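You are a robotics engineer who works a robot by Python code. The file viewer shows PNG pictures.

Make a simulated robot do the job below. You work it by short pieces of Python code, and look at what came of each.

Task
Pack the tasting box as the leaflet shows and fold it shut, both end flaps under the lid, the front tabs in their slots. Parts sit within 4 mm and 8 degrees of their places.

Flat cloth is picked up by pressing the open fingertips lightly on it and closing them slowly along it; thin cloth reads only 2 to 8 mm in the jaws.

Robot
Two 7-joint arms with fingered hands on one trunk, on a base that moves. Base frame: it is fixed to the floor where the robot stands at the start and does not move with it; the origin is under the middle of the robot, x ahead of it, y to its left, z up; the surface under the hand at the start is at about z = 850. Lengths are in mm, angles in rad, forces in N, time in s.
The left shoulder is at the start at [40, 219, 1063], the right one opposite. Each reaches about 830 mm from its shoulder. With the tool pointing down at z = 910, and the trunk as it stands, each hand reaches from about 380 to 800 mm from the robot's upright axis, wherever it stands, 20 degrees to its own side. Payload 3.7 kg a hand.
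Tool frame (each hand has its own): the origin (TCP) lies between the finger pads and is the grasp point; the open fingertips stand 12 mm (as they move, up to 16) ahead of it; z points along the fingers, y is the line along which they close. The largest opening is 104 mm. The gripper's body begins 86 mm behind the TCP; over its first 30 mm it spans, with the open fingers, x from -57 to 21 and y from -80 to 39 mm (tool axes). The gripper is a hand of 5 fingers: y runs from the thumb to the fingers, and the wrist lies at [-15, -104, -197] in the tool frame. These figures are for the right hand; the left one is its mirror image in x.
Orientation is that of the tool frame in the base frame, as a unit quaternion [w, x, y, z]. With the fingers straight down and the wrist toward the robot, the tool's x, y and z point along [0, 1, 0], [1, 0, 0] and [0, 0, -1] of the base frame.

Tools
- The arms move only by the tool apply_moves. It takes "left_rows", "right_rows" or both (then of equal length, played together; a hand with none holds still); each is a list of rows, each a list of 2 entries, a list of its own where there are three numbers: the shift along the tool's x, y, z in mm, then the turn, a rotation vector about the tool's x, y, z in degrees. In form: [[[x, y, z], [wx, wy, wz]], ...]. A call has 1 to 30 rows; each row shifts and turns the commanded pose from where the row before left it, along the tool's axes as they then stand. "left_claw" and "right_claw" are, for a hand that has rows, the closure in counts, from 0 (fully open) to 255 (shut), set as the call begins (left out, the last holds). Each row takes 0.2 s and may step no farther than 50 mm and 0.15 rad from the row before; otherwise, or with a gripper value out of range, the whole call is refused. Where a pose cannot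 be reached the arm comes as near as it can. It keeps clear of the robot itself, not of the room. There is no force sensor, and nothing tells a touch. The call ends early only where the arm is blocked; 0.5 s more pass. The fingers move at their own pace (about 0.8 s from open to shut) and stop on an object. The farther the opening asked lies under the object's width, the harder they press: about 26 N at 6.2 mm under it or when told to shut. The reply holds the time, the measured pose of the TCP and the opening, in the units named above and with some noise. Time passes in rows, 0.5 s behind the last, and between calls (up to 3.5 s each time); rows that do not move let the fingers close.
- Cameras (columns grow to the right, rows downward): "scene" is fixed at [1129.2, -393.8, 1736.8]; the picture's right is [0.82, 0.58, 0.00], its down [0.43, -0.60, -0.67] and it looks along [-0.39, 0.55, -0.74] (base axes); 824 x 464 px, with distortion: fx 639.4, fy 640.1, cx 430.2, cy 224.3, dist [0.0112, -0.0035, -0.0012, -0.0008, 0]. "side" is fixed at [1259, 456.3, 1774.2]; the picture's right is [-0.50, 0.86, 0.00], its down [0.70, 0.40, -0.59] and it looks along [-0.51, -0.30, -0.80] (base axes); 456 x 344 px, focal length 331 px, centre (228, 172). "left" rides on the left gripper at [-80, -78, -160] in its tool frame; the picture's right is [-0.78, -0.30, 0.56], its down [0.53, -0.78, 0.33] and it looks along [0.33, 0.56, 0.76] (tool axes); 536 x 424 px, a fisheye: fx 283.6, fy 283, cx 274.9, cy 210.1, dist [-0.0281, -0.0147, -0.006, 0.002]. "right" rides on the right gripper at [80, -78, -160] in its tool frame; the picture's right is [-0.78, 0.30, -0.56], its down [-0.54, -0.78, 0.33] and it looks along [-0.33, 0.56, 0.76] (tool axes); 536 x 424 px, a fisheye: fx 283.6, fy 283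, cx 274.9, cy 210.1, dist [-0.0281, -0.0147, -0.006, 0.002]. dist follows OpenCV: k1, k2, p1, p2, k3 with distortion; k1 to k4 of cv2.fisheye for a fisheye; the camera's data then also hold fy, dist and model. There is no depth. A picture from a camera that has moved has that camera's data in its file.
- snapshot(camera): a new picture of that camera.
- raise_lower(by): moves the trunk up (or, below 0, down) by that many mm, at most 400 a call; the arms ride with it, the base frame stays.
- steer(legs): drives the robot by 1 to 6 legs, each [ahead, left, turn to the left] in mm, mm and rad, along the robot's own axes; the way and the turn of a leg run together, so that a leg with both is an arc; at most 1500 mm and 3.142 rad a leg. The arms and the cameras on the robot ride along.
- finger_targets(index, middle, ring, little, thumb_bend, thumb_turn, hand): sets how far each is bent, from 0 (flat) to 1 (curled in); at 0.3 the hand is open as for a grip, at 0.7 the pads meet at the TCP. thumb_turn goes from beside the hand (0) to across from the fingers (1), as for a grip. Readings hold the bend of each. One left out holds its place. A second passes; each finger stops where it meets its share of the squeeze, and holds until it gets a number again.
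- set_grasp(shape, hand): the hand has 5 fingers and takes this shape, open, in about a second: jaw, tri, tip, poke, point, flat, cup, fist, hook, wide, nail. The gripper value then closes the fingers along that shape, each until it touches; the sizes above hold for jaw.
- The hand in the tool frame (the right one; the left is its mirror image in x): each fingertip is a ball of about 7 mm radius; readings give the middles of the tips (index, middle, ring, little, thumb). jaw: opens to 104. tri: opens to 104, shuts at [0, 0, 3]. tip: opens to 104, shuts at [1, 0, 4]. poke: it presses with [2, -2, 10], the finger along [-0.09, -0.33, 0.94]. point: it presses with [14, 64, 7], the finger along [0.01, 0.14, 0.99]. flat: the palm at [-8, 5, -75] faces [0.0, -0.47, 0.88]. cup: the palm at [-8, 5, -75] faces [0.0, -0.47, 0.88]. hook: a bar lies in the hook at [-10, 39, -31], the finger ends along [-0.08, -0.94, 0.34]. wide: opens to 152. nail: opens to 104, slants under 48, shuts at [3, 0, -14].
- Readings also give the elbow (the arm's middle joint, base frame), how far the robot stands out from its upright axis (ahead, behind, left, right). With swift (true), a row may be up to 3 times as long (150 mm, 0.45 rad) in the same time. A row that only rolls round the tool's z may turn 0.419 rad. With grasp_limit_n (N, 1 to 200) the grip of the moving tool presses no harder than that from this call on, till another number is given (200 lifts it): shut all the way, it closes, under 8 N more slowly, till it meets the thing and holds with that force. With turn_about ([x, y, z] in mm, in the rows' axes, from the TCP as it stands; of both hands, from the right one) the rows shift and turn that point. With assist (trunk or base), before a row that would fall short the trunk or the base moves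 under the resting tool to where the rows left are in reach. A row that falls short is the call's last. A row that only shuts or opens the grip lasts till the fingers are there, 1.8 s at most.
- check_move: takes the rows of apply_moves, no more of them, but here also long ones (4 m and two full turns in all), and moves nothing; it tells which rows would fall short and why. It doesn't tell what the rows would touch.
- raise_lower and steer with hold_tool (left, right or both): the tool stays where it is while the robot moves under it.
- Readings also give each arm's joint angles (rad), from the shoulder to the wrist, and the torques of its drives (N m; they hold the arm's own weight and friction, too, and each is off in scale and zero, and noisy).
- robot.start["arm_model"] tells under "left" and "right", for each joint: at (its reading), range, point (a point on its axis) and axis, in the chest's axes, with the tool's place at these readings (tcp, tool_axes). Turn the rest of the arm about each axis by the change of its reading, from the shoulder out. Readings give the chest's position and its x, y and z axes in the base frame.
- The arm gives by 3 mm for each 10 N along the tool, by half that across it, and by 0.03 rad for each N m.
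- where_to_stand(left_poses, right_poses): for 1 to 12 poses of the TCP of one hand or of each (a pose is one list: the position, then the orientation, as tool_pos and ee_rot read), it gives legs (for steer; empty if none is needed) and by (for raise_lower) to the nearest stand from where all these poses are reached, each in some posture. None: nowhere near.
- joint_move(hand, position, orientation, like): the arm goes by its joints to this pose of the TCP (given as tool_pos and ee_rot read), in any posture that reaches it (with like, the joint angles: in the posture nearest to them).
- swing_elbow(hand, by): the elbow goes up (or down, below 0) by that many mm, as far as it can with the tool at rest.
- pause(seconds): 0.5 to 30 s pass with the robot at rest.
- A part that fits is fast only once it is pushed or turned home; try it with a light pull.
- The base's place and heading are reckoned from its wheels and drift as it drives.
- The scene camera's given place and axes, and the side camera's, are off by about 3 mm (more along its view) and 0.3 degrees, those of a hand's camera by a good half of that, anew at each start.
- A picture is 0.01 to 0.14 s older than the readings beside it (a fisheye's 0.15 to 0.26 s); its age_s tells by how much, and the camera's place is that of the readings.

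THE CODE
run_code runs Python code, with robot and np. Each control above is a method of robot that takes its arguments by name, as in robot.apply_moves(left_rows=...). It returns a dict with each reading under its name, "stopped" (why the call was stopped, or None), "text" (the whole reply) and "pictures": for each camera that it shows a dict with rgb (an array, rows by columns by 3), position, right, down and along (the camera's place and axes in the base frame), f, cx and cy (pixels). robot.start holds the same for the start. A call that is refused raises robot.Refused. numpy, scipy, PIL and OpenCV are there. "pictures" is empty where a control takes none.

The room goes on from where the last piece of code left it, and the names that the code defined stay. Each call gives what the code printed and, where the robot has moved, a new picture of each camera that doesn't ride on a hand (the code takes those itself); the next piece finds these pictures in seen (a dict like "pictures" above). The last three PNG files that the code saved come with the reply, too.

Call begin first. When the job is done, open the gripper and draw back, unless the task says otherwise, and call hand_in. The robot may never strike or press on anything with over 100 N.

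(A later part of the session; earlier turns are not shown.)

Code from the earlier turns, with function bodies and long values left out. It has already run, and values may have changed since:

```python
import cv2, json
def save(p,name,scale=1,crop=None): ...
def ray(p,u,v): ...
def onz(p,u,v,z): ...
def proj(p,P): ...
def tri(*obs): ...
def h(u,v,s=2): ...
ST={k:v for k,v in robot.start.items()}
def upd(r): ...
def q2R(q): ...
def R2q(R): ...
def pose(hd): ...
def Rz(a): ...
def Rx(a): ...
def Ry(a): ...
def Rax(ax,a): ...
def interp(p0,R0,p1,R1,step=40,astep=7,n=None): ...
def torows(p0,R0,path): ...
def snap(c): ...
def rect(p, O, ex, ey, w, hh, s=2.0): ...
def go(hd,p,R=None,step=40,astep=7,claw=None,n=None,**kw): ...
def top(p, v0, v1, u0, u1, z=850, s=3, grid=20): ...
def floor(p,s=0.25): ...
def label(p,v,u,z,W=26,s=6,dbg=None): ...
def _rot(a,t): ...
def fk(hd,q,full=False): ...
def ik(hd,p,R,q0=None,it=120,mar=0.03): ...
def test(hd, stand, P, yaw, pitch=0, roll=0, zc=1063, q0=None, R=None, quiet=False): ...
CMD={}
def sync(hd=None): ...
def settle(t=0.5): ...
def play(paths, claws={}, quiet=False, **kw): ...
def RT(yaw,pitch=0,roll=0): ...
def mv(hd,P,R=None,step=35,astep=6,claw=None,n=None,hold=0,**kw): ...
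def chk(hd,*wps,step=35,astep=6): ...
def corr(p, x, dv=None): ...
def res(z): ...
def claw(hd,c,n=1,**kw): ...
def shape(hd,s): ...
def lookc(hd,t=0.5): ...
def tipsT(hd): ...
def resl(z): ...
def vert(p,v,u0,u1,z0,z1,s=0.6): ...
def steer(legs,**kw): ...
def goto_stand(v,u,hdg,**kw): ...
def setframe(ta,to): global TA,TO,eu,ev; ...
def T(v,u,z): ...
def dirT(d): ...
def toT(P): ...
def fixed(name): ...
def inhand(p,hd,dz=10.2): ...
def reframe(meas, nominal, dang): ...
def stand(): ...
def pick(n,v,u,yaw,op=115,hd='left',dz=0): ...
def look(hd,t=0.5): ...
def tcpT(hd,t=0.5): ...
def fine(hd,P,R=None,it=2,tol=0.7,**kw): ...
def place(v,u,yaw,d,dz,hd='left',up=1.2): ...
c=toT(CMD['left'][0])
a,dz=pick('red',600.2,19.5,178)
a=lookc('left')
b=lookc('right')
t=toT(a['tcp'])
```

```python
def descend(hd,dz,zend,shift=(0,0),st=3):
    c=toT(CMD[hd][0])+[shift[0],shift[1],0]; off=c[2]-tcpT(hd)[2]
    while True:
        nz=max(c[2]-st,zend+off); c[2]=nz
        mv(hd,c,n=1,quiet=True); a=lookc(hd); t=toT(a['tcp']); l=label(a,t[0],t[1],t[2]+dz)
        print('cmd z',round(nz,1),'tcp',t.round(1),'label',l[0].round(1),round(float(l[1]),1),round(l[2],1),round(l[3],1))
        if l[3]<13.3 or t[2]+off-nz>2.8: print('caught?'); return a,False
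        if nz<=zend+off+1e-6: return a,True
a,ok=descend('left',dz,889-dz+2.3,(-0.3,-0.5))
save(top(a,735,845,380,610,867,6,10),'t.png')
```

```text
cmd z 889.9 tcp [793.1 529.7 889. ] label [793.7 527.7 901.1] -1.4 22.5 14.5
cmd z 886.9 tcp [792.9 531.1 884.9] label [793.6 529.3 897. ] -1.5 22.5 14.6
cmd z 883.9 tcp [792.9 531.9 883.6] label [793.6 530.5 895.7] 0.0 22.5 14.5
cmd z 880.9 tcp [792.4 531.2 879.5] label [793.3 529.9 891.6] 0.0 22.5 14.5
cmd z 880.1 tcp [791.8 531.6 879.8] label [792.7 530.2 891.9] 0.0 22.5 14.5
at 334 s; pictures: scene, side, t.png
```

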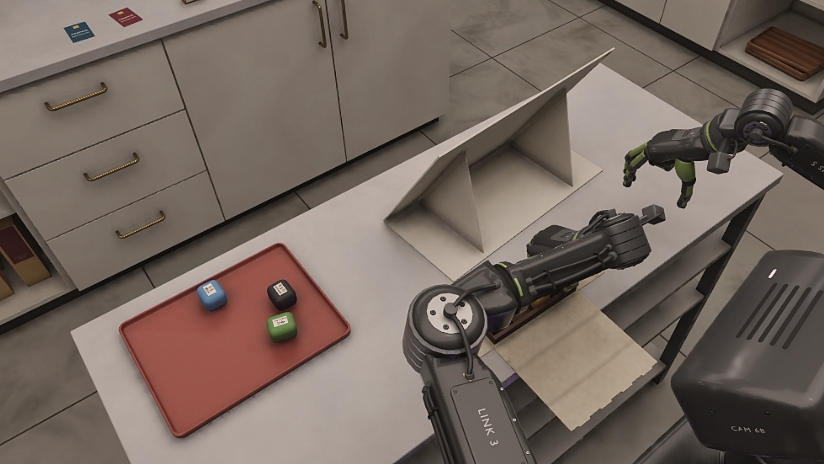

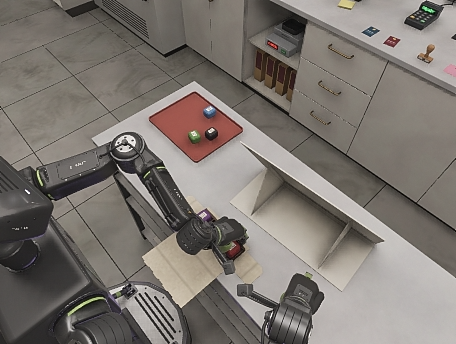

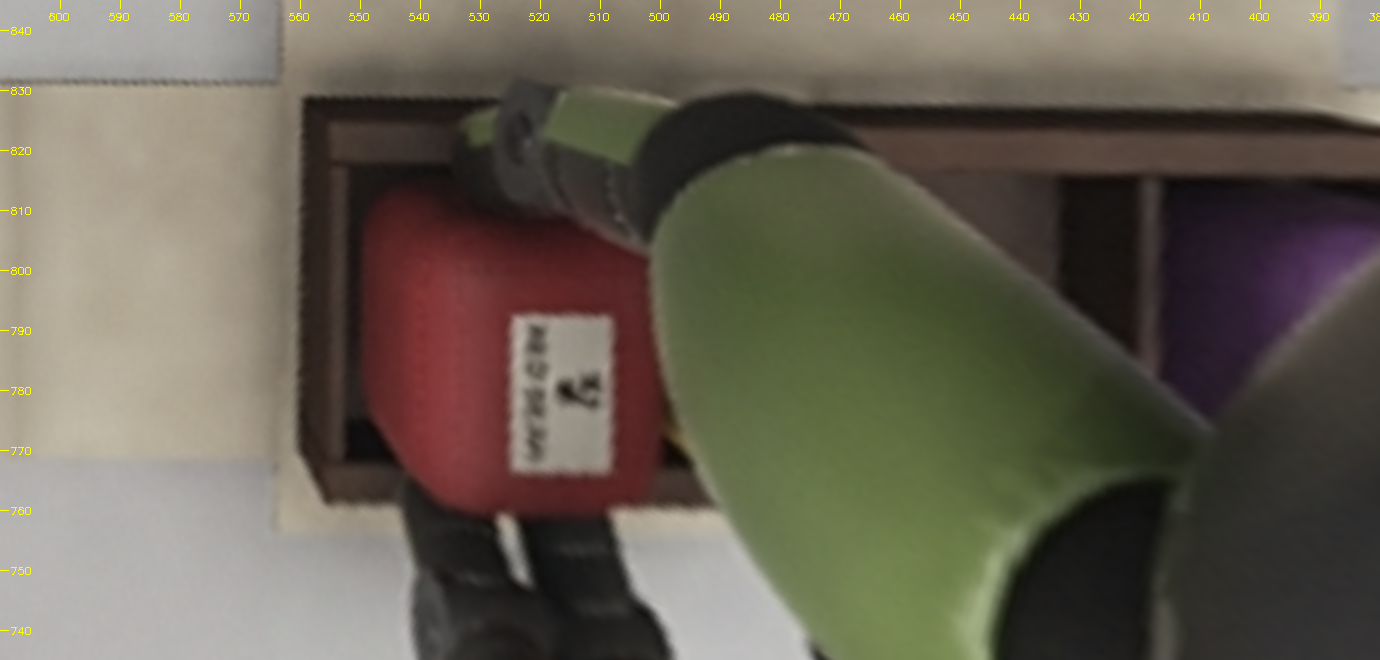

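```python
claw('left',115); settle()
c=toT(CMD['left'][0]); mv('left',c+[0,0,32],step=8); mv('left',(770,400,960),RT(180),step=25)
a=lookc('left'); print(label(a,794,531,889),label(a,792.7,486,889),label(a,790,396,889)); save(top(a,735,845,340,590,867,6,10),'t.png')
chk('left',((640,150,950),RT(215)),((600,115,930),RT(255)),((600,115,876),RT(255)))
```

```text
left T [792.1 530.5 911.8] err [-1.6 -2.  -0.3] aerr [-0.   0.3  0.3] w 57.0
left T [768.7 396.8 959.3] err [-1.3 -3.2 -0.7] aerr [-0.2  0.3 -0.2] w 57.0
(array([795.36, 529.55, 889.  ]), np.float32(-1.7534103), 22.60845692952474, 14.680197397867838) (array([796.38, 485.53, 889.  ]), np.float32(-0.66619873), 22.7639643351237, 14.756754557291666) (array([792.5 , 396.33, 889.  ]), np.float32(0.0), 22.833333333333332, 14.833333333333334)
every row is in reach
at 339 s; pictures: scene, side, t.png
```

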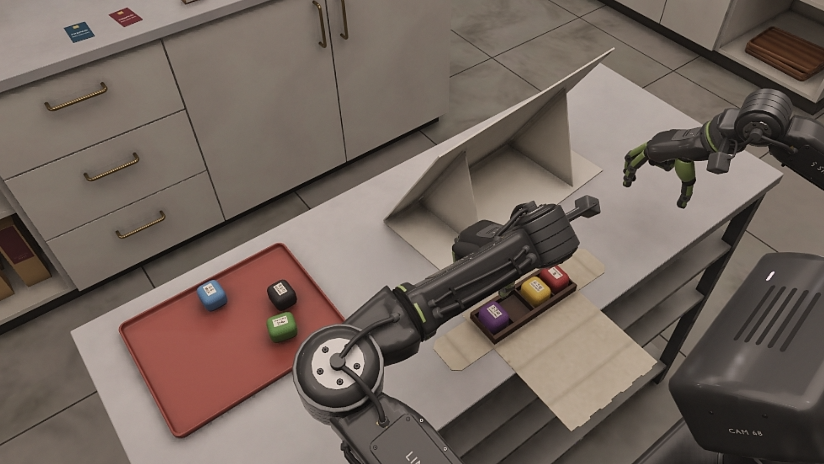

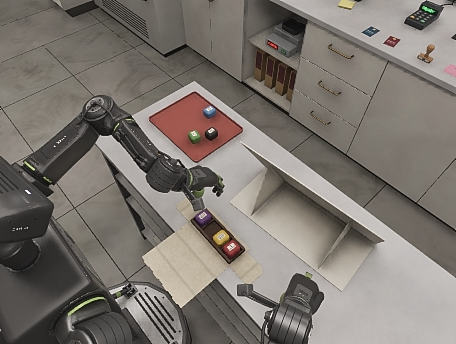

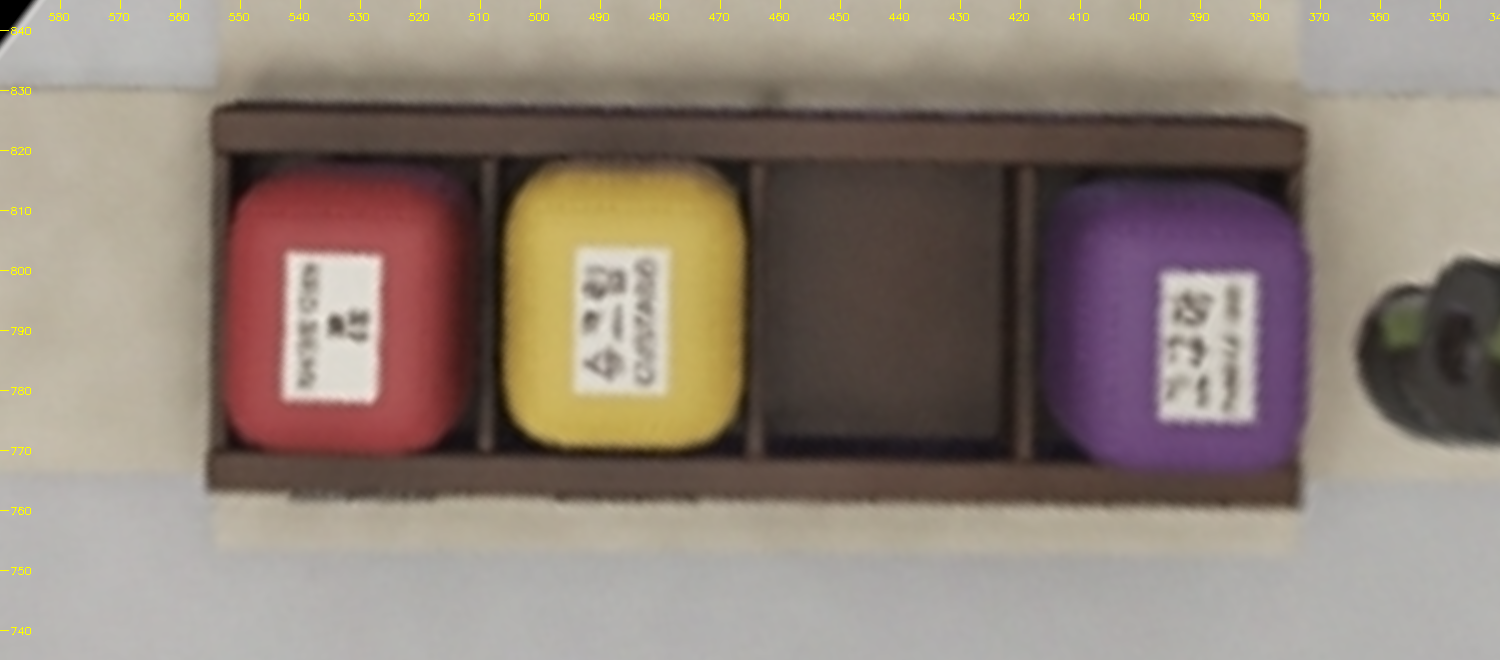

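```python
mv('left',(660,180,960),RT(205),step=30); mv('left',(600,115,940),RT(255),step=25)
a,dz=pick('green',599.7,114.7,255)
mv('left',(660,180,965),RT(205),step=25,astep=5); mv('left',(770,380,960),RT(180),step=28,astep=5)
mv('left',(792.5,441,935),RT(179.2),step=25); a=lookc('left'); d,da=inhand(a,'left',dz)
mv('left',(792.5+d[1],441+d[0],889-dz+36),RT(179.2-da),step=8)
a=lookc('left'); t=toT(a['tcp']); print(t); d,da=inhand(a,'left',dz); print(label(a,t[0],t[1],t[2]+dz))
save(top(a,735,845,340,590,867,6,10),'t.png')
```

```text
left T [656.3 180.1 961.9] err [-3.7  0.1  1.9] aerr [-0.2 -0.2 -0.2] w 57.0
left T [599.7 114.8 941.8] err [-0.3 -0.2  1.8] aerr [ 0.  -0.3 -0.1] w 57.0
left T [599.  115.2 913.7] err [-0.7  0.5  1.7] aerr [-0.  -0.1 -0.1] w 57.0
seen [602.6  114.45 887.5 ] 75.11374 22.56652323404948 14.655600229899088 tcp [599.88 115.19 913.48]
left T [600.8 114.  892. ] err [-1.7  0.1  0.5] aerr [-0.2 -0.2  0.3] w 57.0
left T [602.4 113.9 879. ] err [-1.8 -0.4  2. ] aerr [-0.1 -0.1  0.2] w 57.0
down [602.54 113.79 879.1 ]
w 39.7 dz 9.243314691145542
in hand: label at [-1.6 -0.5 -9.2] turn -0.1 size 22.5 14.6
left T [602.8 112.5 902.2] err [-1.4 -1.8  1.2] aerr [-0.3 -0.   0.2] w 39.7
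left T [603.4 113.5 947. ] err [-0.8 -0.7 -0. ] aerr [-0.1 -0.1  0.2] w 39.7
in hand: label at [-1.6 -0.5 -9.3] turn -0.1 size 22.5 14.6
[[-8.9, 26.8, 4.0], [9.1, 26.2, 3.2], [24.6, -4.9, -65.0], [37.4, -4.8, -71.1], [0.3, -27.9, 3.0]]
left T [657.8 178.3 966.2] err [-2.2 -1.7  1.2] aerr [-0.2  0.2 -0.2] w 39.7
left T [770.4 379.1 959.2] err [ 0.4 -0.9 -0.8] aerr [-0.  -0.2 -0.1] w 39.7
left T [789.7 440.4 935.2] err [-2.8 -0.6  0.2] aerr [ 0.1 -0.1  0.3] w 39.7
in hand: label at [-1.7 -0.6 -9.2] turn 0.6 size 22.0 14.2
left T [790.5 439.2 915.2] err [-1.4 -0.1 -0.6] aerr [ 0.2 -0.   0. ] w 38.8
[791.28 438.89 914.39]
in hand: label at [-1.7 -1.8 -9.2] turn -0.1 size 22.3 14.3
(array([793.09, 440.58, 923.64]), np.float32(-1.169136), 22.345687866210938, 14.282737731933594)
at 361 s; pictures: scene, side, t.png
```

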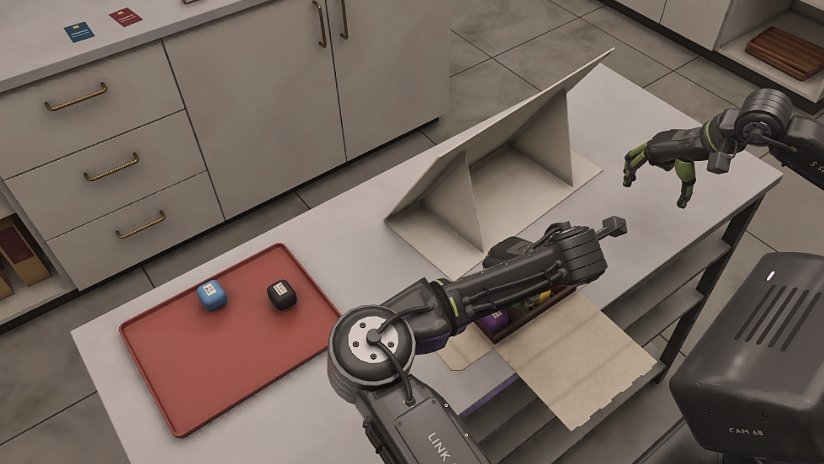

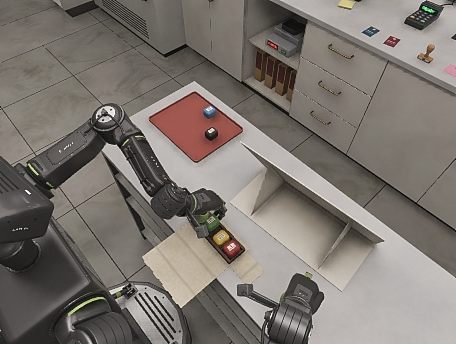

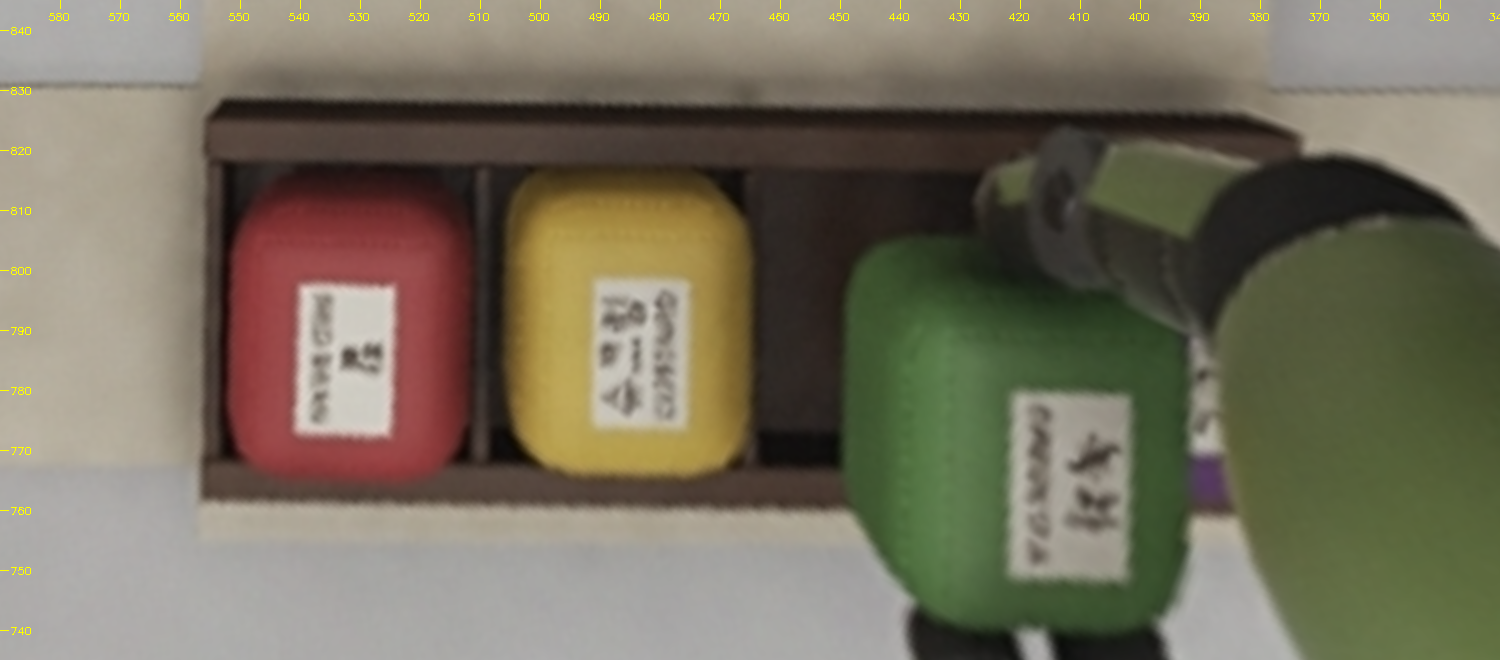

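```python
c=toT(CMD['left'][0]); mv('left',c+[-1.3,1.4,-19.5],step=5)
a=lookc('left'); t=toT(a['tcp']); print(t); print(label(a,t[0],t[1],t[2]+dz),label(a,794,530,889),label(a,795,486,889))
save(top(a,735,845,340,590,867,6,10),'t.png')
```

```text
left T [789.2 439.2 894.8] err [-1.5 -1.5 -1.5] aerr [ 0.1 -0.1  0. ] w 38.9
[788.54 438.92 895.15]
(array([790.12, 440.82, 904.39]), np.float32(-1.4688034), 22.693394978841145, 14.725930531819662) (array([793.45, 530.39, 889.  ]), np.float32(-1.789917), 22.567108154296875, 14.498130798339844) (array([794.34, 486.45, 889.  ]), np.float32(-0.9877548), 22.6891606648763, 14.621392567952475)
at 362 s; pictures: scene, side, t.png
```

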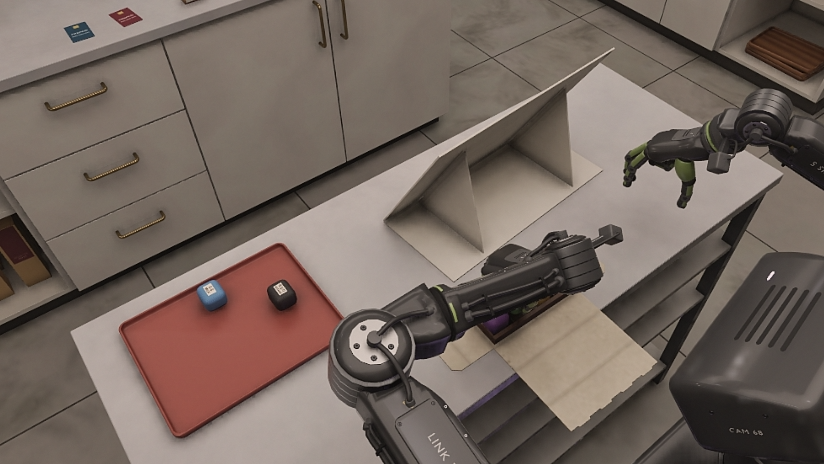

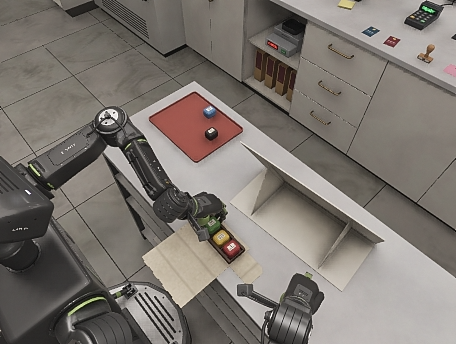

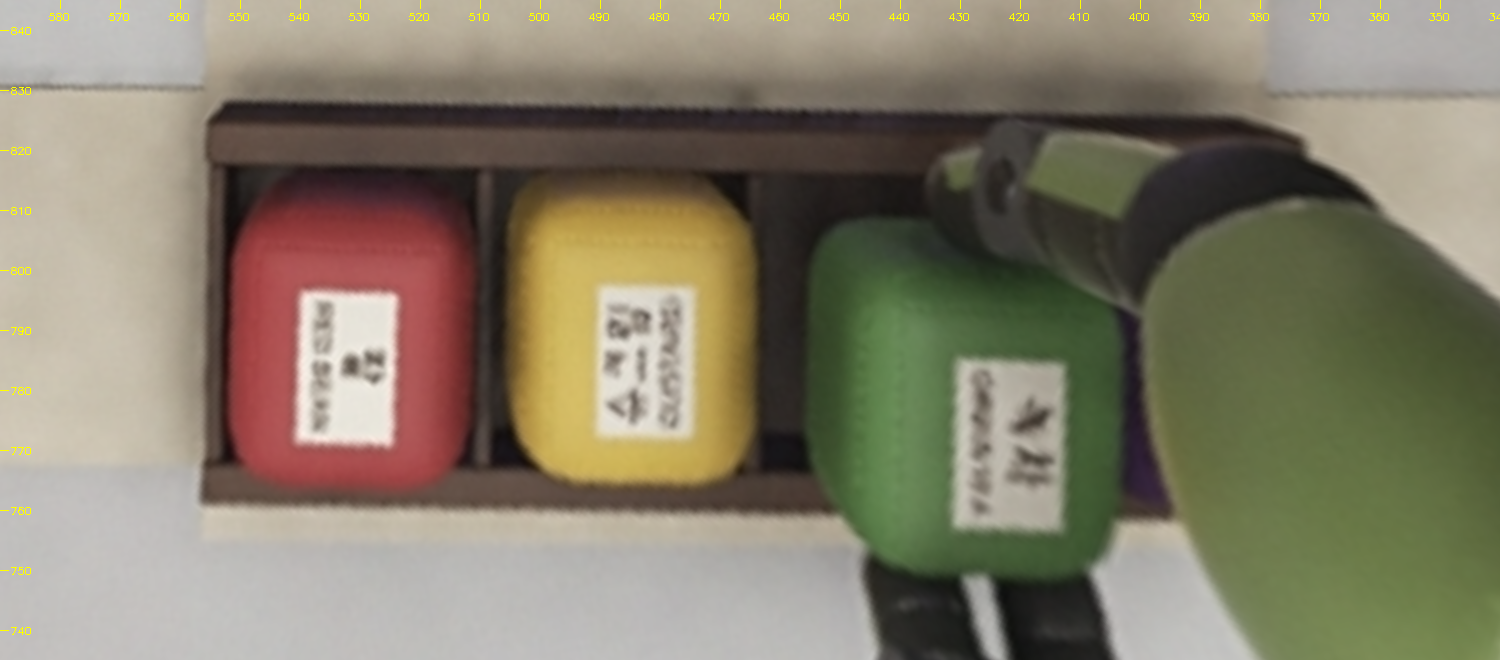

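```python
a,ok=descend('left',dz,889-dz+2.0,(0.8,0.8))
if ok:
    claw('left',115); settle()
    c=toT(CMD['left'][0]); mv('left',c+[0,0,32],step=8); mv('left',(740,385,965),RT(180),step=25)
a=lookc('left')
for u_ in(531,486,441,396): print(label(a,793,u_,889))
save(np.vstack([top(a,735,845,340,590,867,5,10),top(a,735,845,340,590,852,5,10)]),'t.png')
```

```text
cmd z 893.3 tcp [789.4 440.4 894.2] label [791.  442.3 903.5] -1.4 22.7 14.7
cmd z 890.3 tcp [789.1 440.3 890.8] label [790.3 441.8 900. ] -1.5 22.6 14.3
cmd z 887.3 tcp [790.9 441.4 887.2] label [792.2 442.9 896.5] -1.5 22.6 14.4
cmd z 884.3 tcp [790.2 439.6 884.6] label [791.4 441.  893.9] -2.3 22.7 14.4
cmd z 882.8 tcp [791.5 439.7 882.3] label [792.7 441.1 891.5] -1.6 22.6 14.4
left T [790.8 442.3 913.1] err [-0.7  0.8 -1.7] aerr [ 0.2 -0.   0. ] w 57.4
left T [737.  384.  964.1] err [-3.  -1.  -0.9] aerr [-0.  -0.2 -0.1] w 57.4
(array([794.65, 530.53, 889.  ]), np.float32(-1.4320984), 22.651255289713543, 14.716234842936197)
(array([795.68, 486.58, 889.  ]), np.float32(-1.1017075), 22.704132080078125, 14.779317220052084)
(array([793.48, 441.67, 889.  ]), np.float32(-1.3322144), 22.63341522216797, 14.581329345703125)
(array([791.73, 397.53, 889.  ]), np.float32(-1.3019485), 22.641881306966145, 14.700749715169271)
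at 373 s; pictures: scene, side, t.png
```

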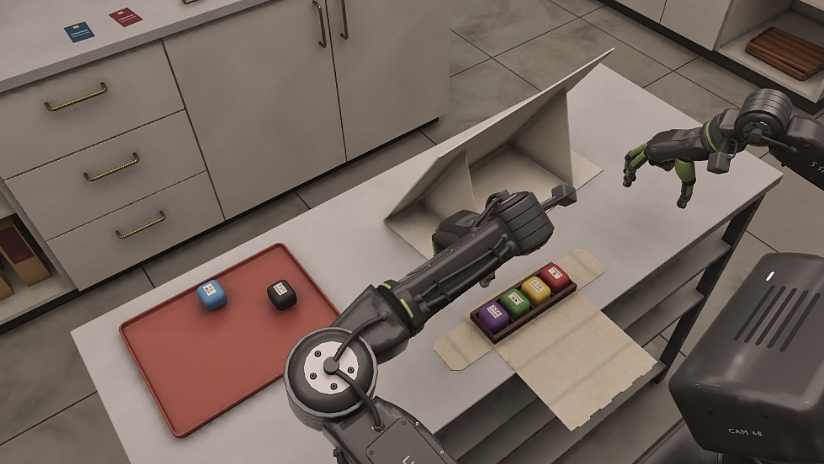

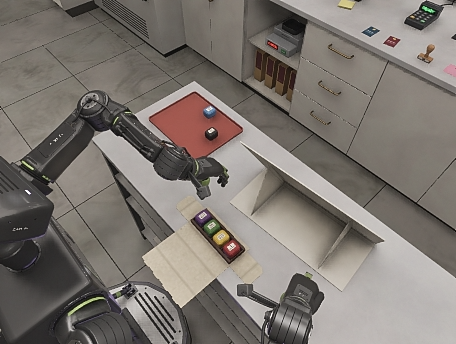

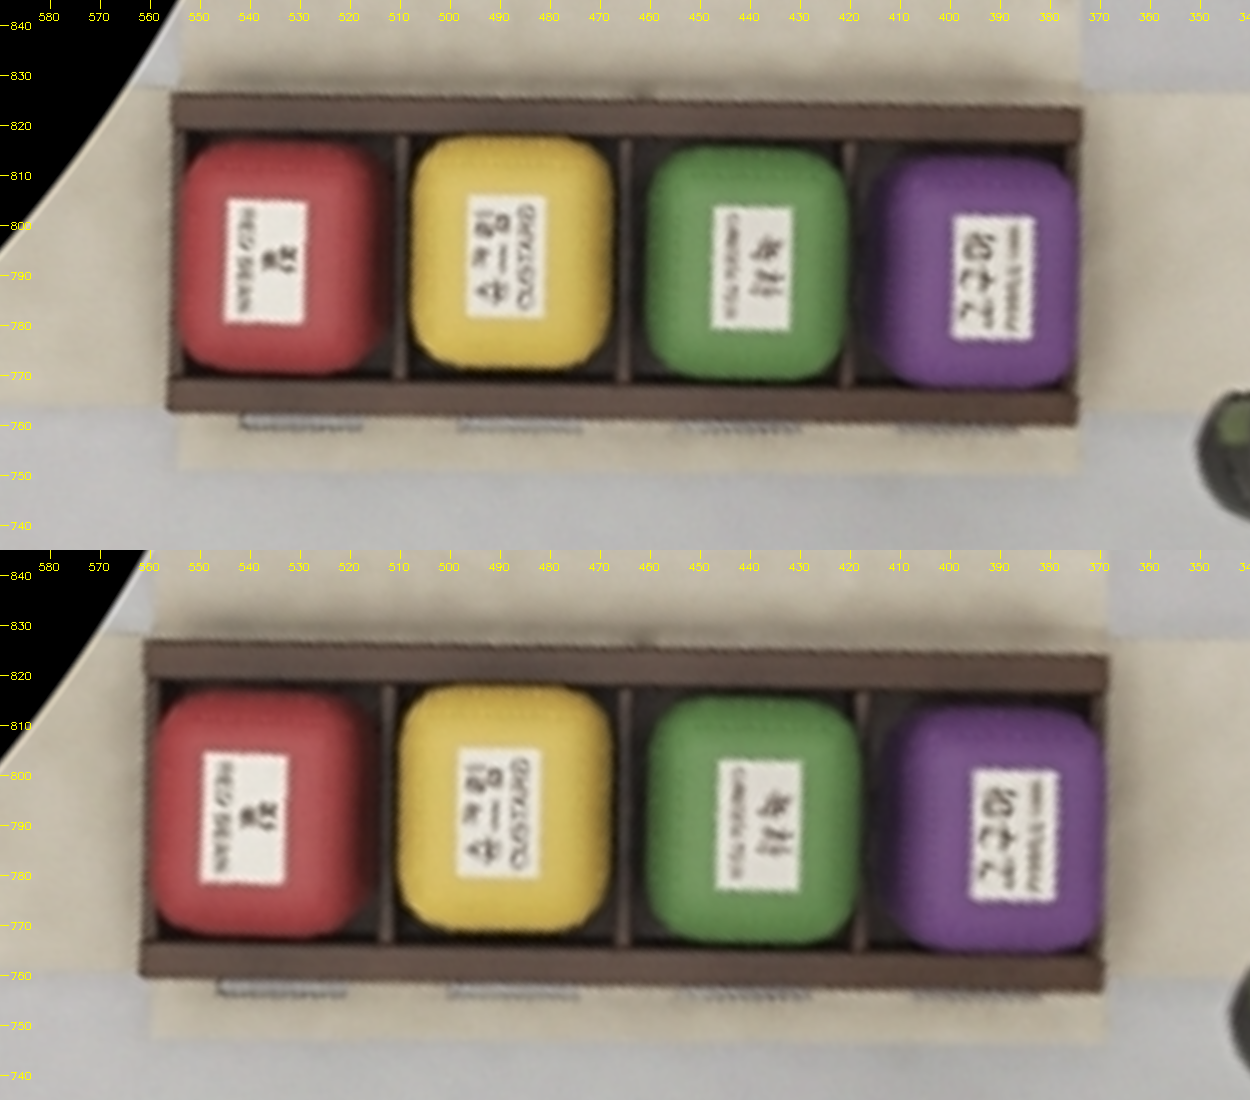

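```python
LAB=np.array([[794.65,530.53],[795.68,486.58],[793.48,441.67],[791.73,397.53]])-[1.0,0.6]
mv('left',(800,200,970),RT(180),step=30); mv('right',(810,620,970),RT(180),step=30)
r=goto_stand(1216,462,180.5)
def register(views,apply=True):
    M=[]
    for p in views:
        for l in LAB:
            uv=proj(p,T(l[0],l[1],889))
            if not(12<uv[0]<524 and 12<uv[1]<412) or np.hypot(uv[0]-275,uv[1]-210)>290: continue
            try: c,an,a_,b_=label(p,l[0],l[1],889)
            except Exception: continue
            if 21.5<a_<24 and 13.8<b_<16: M.append(np.r_[l,c[:2]])
    M=np.array(M); print(M.round(1).tolist())
    A=M[:,:2]-M[:,:2].mean(0); B=M[:,2:]-M[:,2:].mean(0)
    an=np.degrees(np.arctan2((A[:,0]*B[:,1]-A[:,1]*B[:,0]).sum(),(A*B).sum()))
    print('shift',M[:,2:].mean(0)-M[:,:2].mean(0),'turn',an)
    if apply: reframe(M[:,2:].mean(0),M[:,:2].mean(0),an)
mv('right',(790,620,950),RT(180),step=30); mv('left',(790,300,950),RT(180),step=30)
a=lookc('left'); b=lookc('right'); register([a,b]); print(stand())
save(np.vstack([top(a,735,900,270,660,851.5,3.5,10),top(b,735,900,270,660,851.5,3.5,10)]),'t.png')
```

```text
left T [799.4 197.8 972.5] err [-0.6 -2.2  2.5] aerr [-0.  -0.2 -0.1] w 57.4
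right T [807.7 618.4 971.4] err [-2.3 -1.6  1.4] aerr [ 0.3 -0.2  0. ] w 80.9
stand [1219.7  459.2  180.2] w 57.4 80.9
right T [792.3 618.  951. ] err [ 2.3 -2.   1. ] aerr [-0.  -0.2 -0.1] w 80.9
left T [790.  298.9 949.1] err [-0.  -1.1 -0.9] aerr [-0.1  0.1 -0.2] w 57.4
[[794.7, 486.0, 796.1, 484.1], [792.5, 441.1, 793.9, 439.1], [790.7, 396.9, 792.1, 395.0], [793.6, 529.9, 794.0, 529.8], [794.7, 486.0, 794.8, 485.7], [792.5, 441.1, 792.5, 440.6], [790.7, 396.9, 790.6, 396.3]]
shift [ 0.65 -1.04] turn 0.061040506147415796
(np.float64(1219.055224390591), np.float64(459.82640235380063), np.float64(180.16928304366624))
at 383 s; pictures: scene, side, t.png
```

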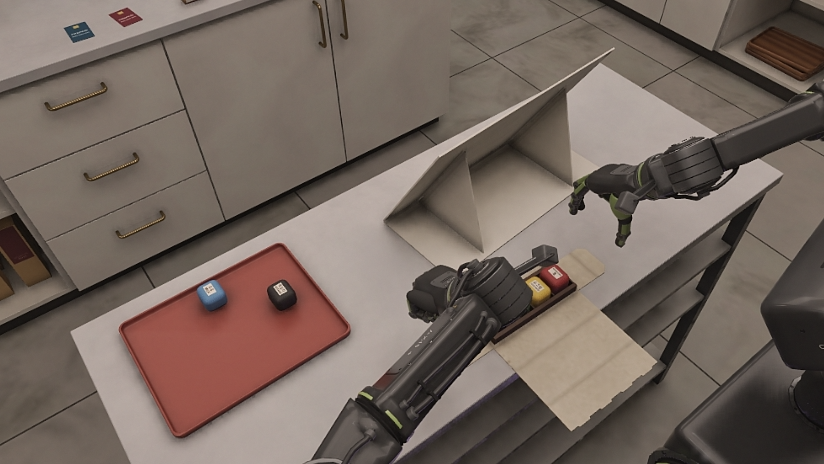

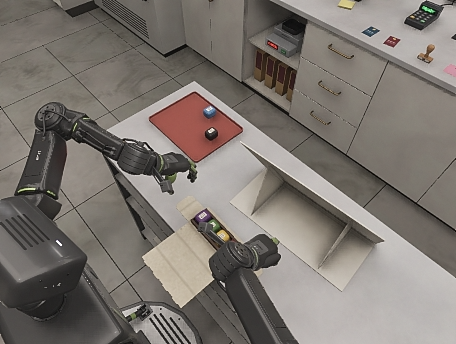

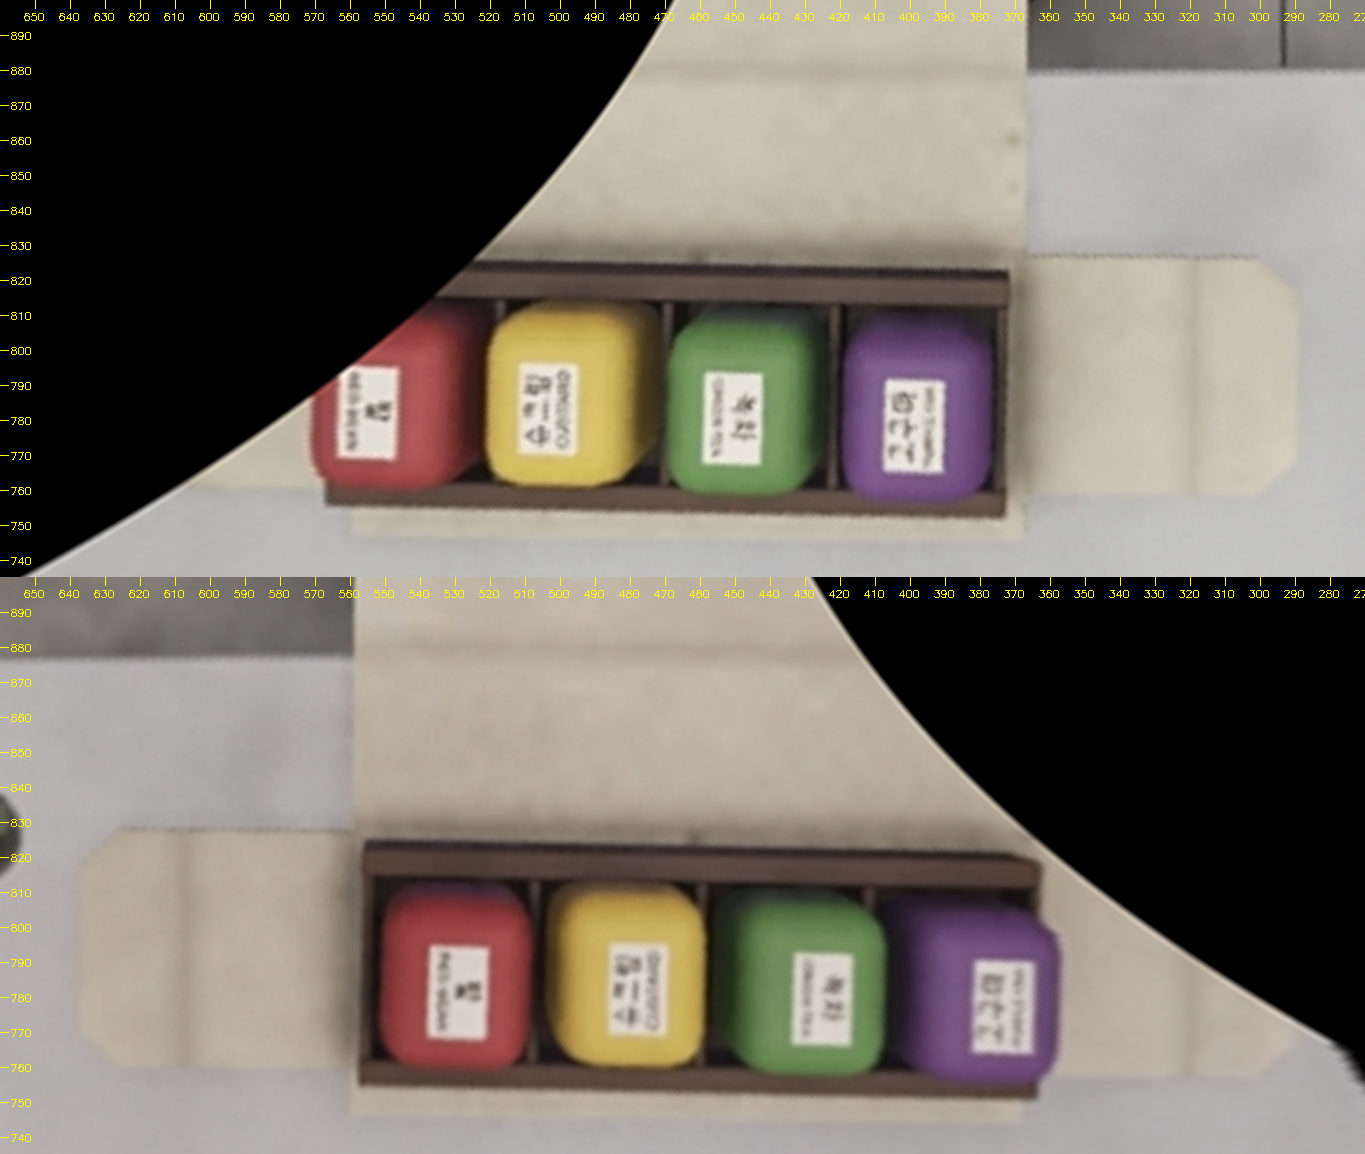

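```python
mv('right',(800,640,960),RT(180),step=30)
shape('left','nail'); claw('left',140)
chk('left',((793,300,930),RT(225)),((793,300,900),RT(270)),((793,310,857),RT(270)),((793,400,900),RT(270)))
mv('left',(793,290,930),RT(225),step=25); mv('left',(793,300,885),RT(270),step=15)
print(ST['left_joint angles'],toT(ST['left_elbow']))
for P,yaw,pitch in[((860,560,900),200,20),((800,560,900),200,30),((780,600,900),215,20)]:
    test('right',stand(),P,yaw,pitch,q0=ST['right_joint angles'])
a=lookc('left'); save(a,'l.png',2); print(tipsT('left'))
```

```text
right T [802.5 639.5 959.9] err [ 2.5 -0.5 -0.1] aerr [-0.1 -0.1 -0.2] w 80.9
every row is in reach
left T [792.3 290.3 931.1] err [-0.7  0.3  1.1] aerr [0.2 0.1 0. ] w 47.6
left T [792.1 301.  883.4] err [-0.9  1.  -1.6] aerr [-0.3  0.2  0.1] w 47.6
[2.059, 0.339, -2.096, 1.831, 1.784, -1.772, 2.869] [ 905.18  154.74 1194.2 ]
right (860, 560, 900) 200 20 NO  46.1 4.8 [ 1.28  0.86 -1.27  2.48 -2.47  1.43 -1.93] margin 0.03 4
right (800, 560, 900) 200 30 NO  17.3 1.5 [ 0.69  0.79 -0.81  2.48 -2.83  1.33 -2.24] margin 0.03 4
right (780, 600, 900) 215 20 OK  0.0 0.0 [ 1.72  1.19 -1.8   2.34 -2.34  0.69 -2.2 ] margin 0.17 4
[[790.62 270.05 896.99]
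 [801.19 305.54 930.56]
 [817.   308.27 937.93]
 [828.61 308.71 945.02]
 [791.89 332.36 898.9 ]]
at 392 s; pictures: scene, side, l.png
```

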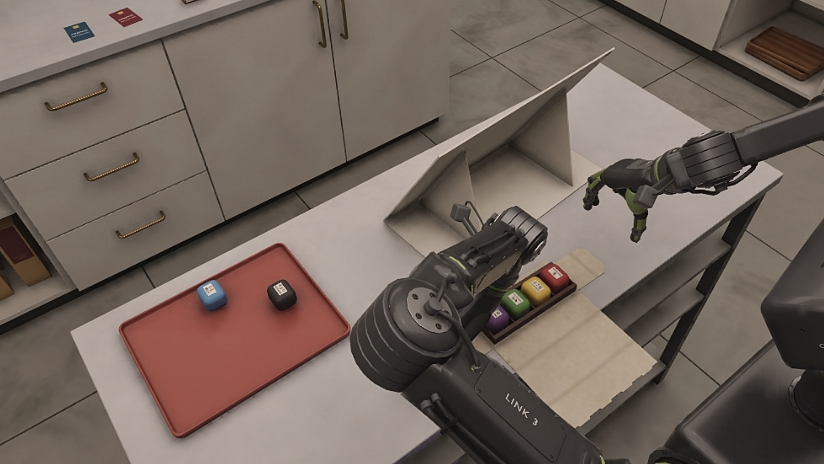

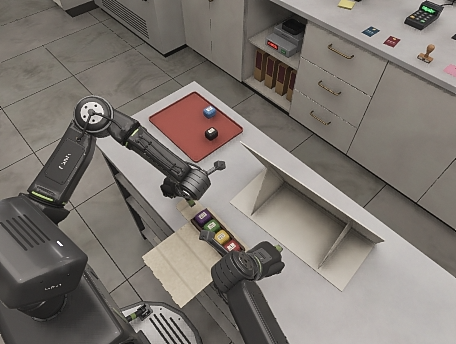

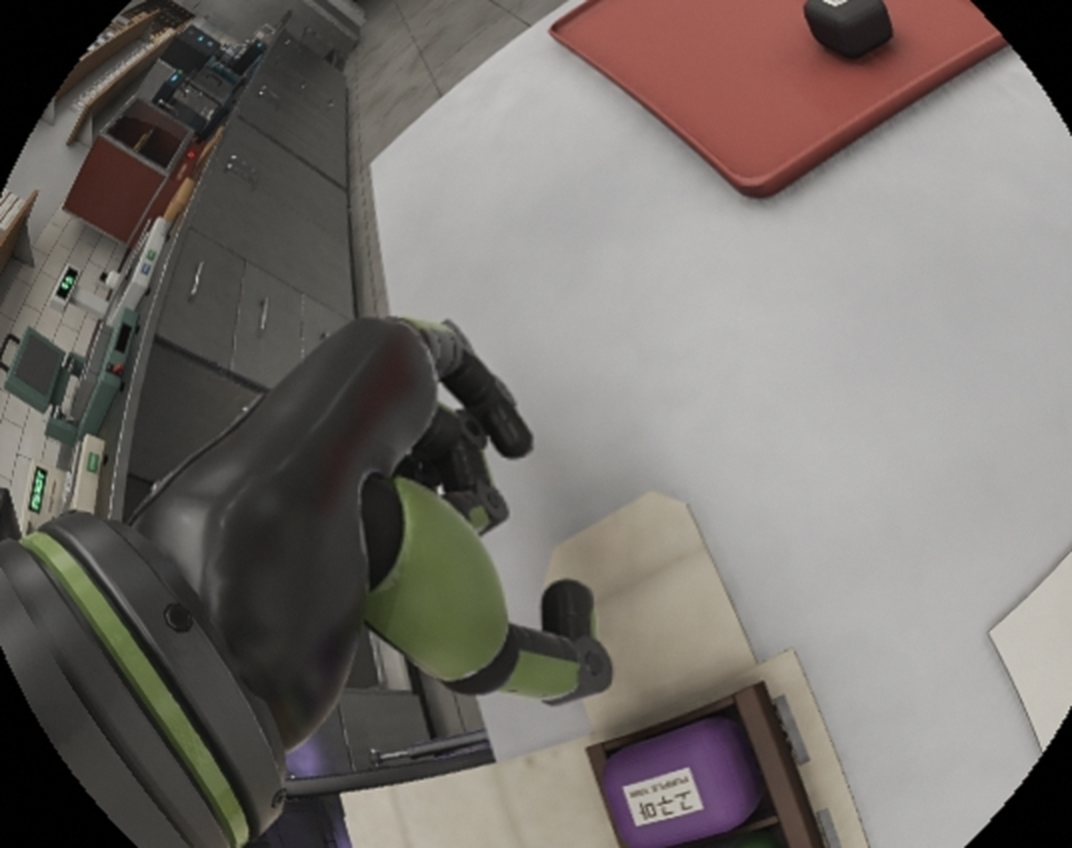

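```python
mv('left',(780,330,960),RT(220),step=25); mv('left',(745,380,1000),RT(180),step=25)
mv('right',(770,620,940),RT(212,25),step=25)
def profile(hd,cam,x=0,s=4,y0=-90,y1=90,z0=-130,z1=30):
    a=look(hd); p=cam(); R=a['R']; O=a['tcp']+R@np.array([x,y0,z0])
    im=rect(p,O,R[:,1],R[:,2],y1-y0,z1-z0,s).copy()
    for y in range(y0,y1,10):
        X=int((y-y0)*s); cv2.line(im,(X,0),(X,6),(255,255,0),1)
        if y%20==0: cv2.putText(im,str(y),(X-10,18),cv2.FONT_HERSHEY_SIMPLEX,0.35,(255,255,0),1)
    for z_ in range(z0,z1,10):
        Y=int((z_-z0)*s); cv2.line(im,(0,Y),(6,Y),(255,255,0),1); cv2.putText(im,str(z_),(8,Y+4),cv2.FONT_HERSHEY_SIMPLEX,0.35,(255,255,0),1)
    for t in a['tips'][[0,4]]: cv2.circle(im,(int((t[1]-y0)*s),int((t[2]-z0)*s)),int(7*s),(255,0,0),1)
    return im,p
im1,p=profile('left',lambda:lookc('right',0)); save(p,'r.png',2)
claw('left',200); im2,p=profile('left',lambda:lookc('right',0))
save(np.hstack([im1,im2]),'m.png')
```

```text
left T [780.5 331.4 960.2] err [0.5 1.4 0.2] aerr [-0.3  0.2 -0.1] w 47.6
left T [744.5 380.3 998.3] err [-0.5  0.3 -1.7] aerr [-0.1  0.3 -0.3] w 47.6
right T [770.9 621.1 939.5] err [ 0.9  1.1 -0.5] aerr [ 0.  -0.1  0.2] w 80.9
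at 401 s; pictures: scene, side, r.png, m.png
```

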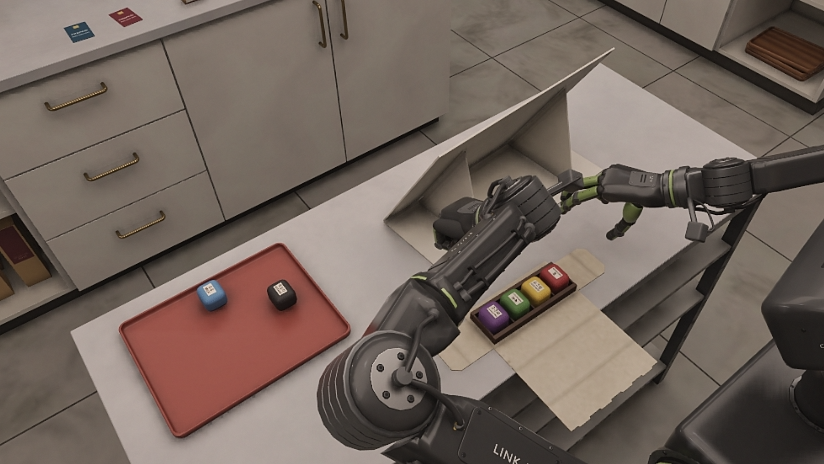

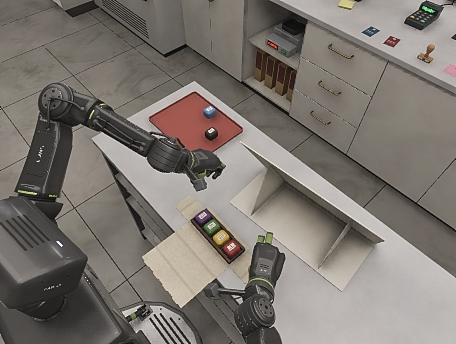

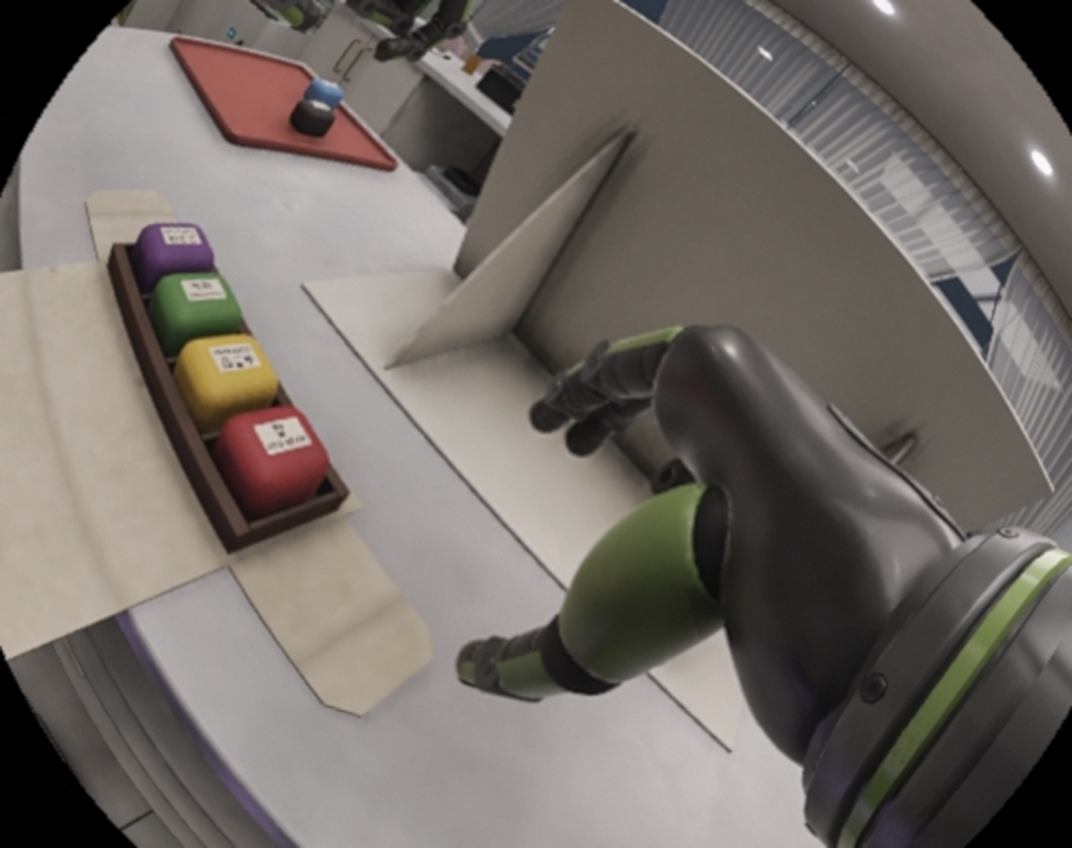

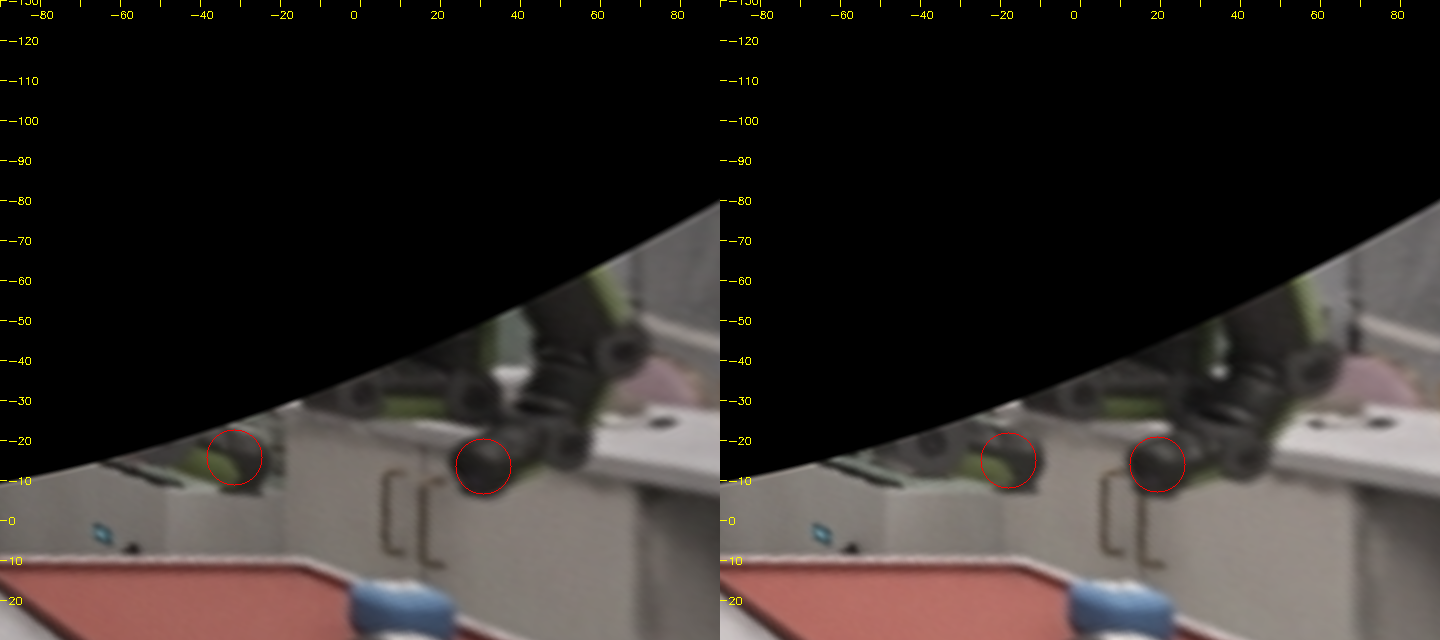

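```python
mv('right',(770,640,930),RT(212,30),step=25)
mv('left',(725,440,925),RT(190),step=25)
ims=[]
for s_,c in(('nail',140),('poke',None),('tri',255)):
    if ST['left_shape']!=s_:
        mv('left',(725,440,940),quiet=True); shape('left',s_)
    if c is not None: claw('left',c)
    im,p=profile('left',lambda:lookc('right',0),s=3.5,y0=-80,y1=80); ims.append(im); print(s_,ST['left_fingertips'],ST['left_bend'])
    if s_=='nail': save(p,'r.png',2); save(p['rgb'][20:140,130:290],'r2.png',8)
save(np.hstack(ims),'m.png')
```

```text
right T [771.5 641.5 929.9] err [ 1.5  1.5 -0.1] aerr [-0.1  0.1  0.2] w 80.9
left T [725.5 440.7 922.6] err [ 0.5  0.7 -2.4] aerr [-0.  -0.2 -0.1] w 22.8
nail [[-1.1, 30.6, -13.8], [9.0, -4.4, -47.1], [24.8, -7.1, -54.5], [36.3, -8.1, -61.9], [-0.1, -30.7, -15.2]] [0.6, 0.93, 0.95, 0.96, 0.39, 1.0]
poke [[-2.1, 0.1, 3.7], [8.6, -3.5, -47.3], [25.2, -7.2, -55.1], [38.1, -8.2, -61.4], [-5.4, -3.7, -40.5]] [0.71, 0.93, 0.95, 0.96, 1.0, 1.0]
tri [[-9.3, 1.6, 4.5], [7.6, 1.3, 3.4], [24.6, -7.3, -60.7], [35.9, -7.5, -65.8], [-0.2, -5.8, 1.8]] [0.71, 0.71, 0.99, 1.0, 0.71, 1.0]
at 413 s; pictures: scene, side, r.png, r2.png, m.png
```

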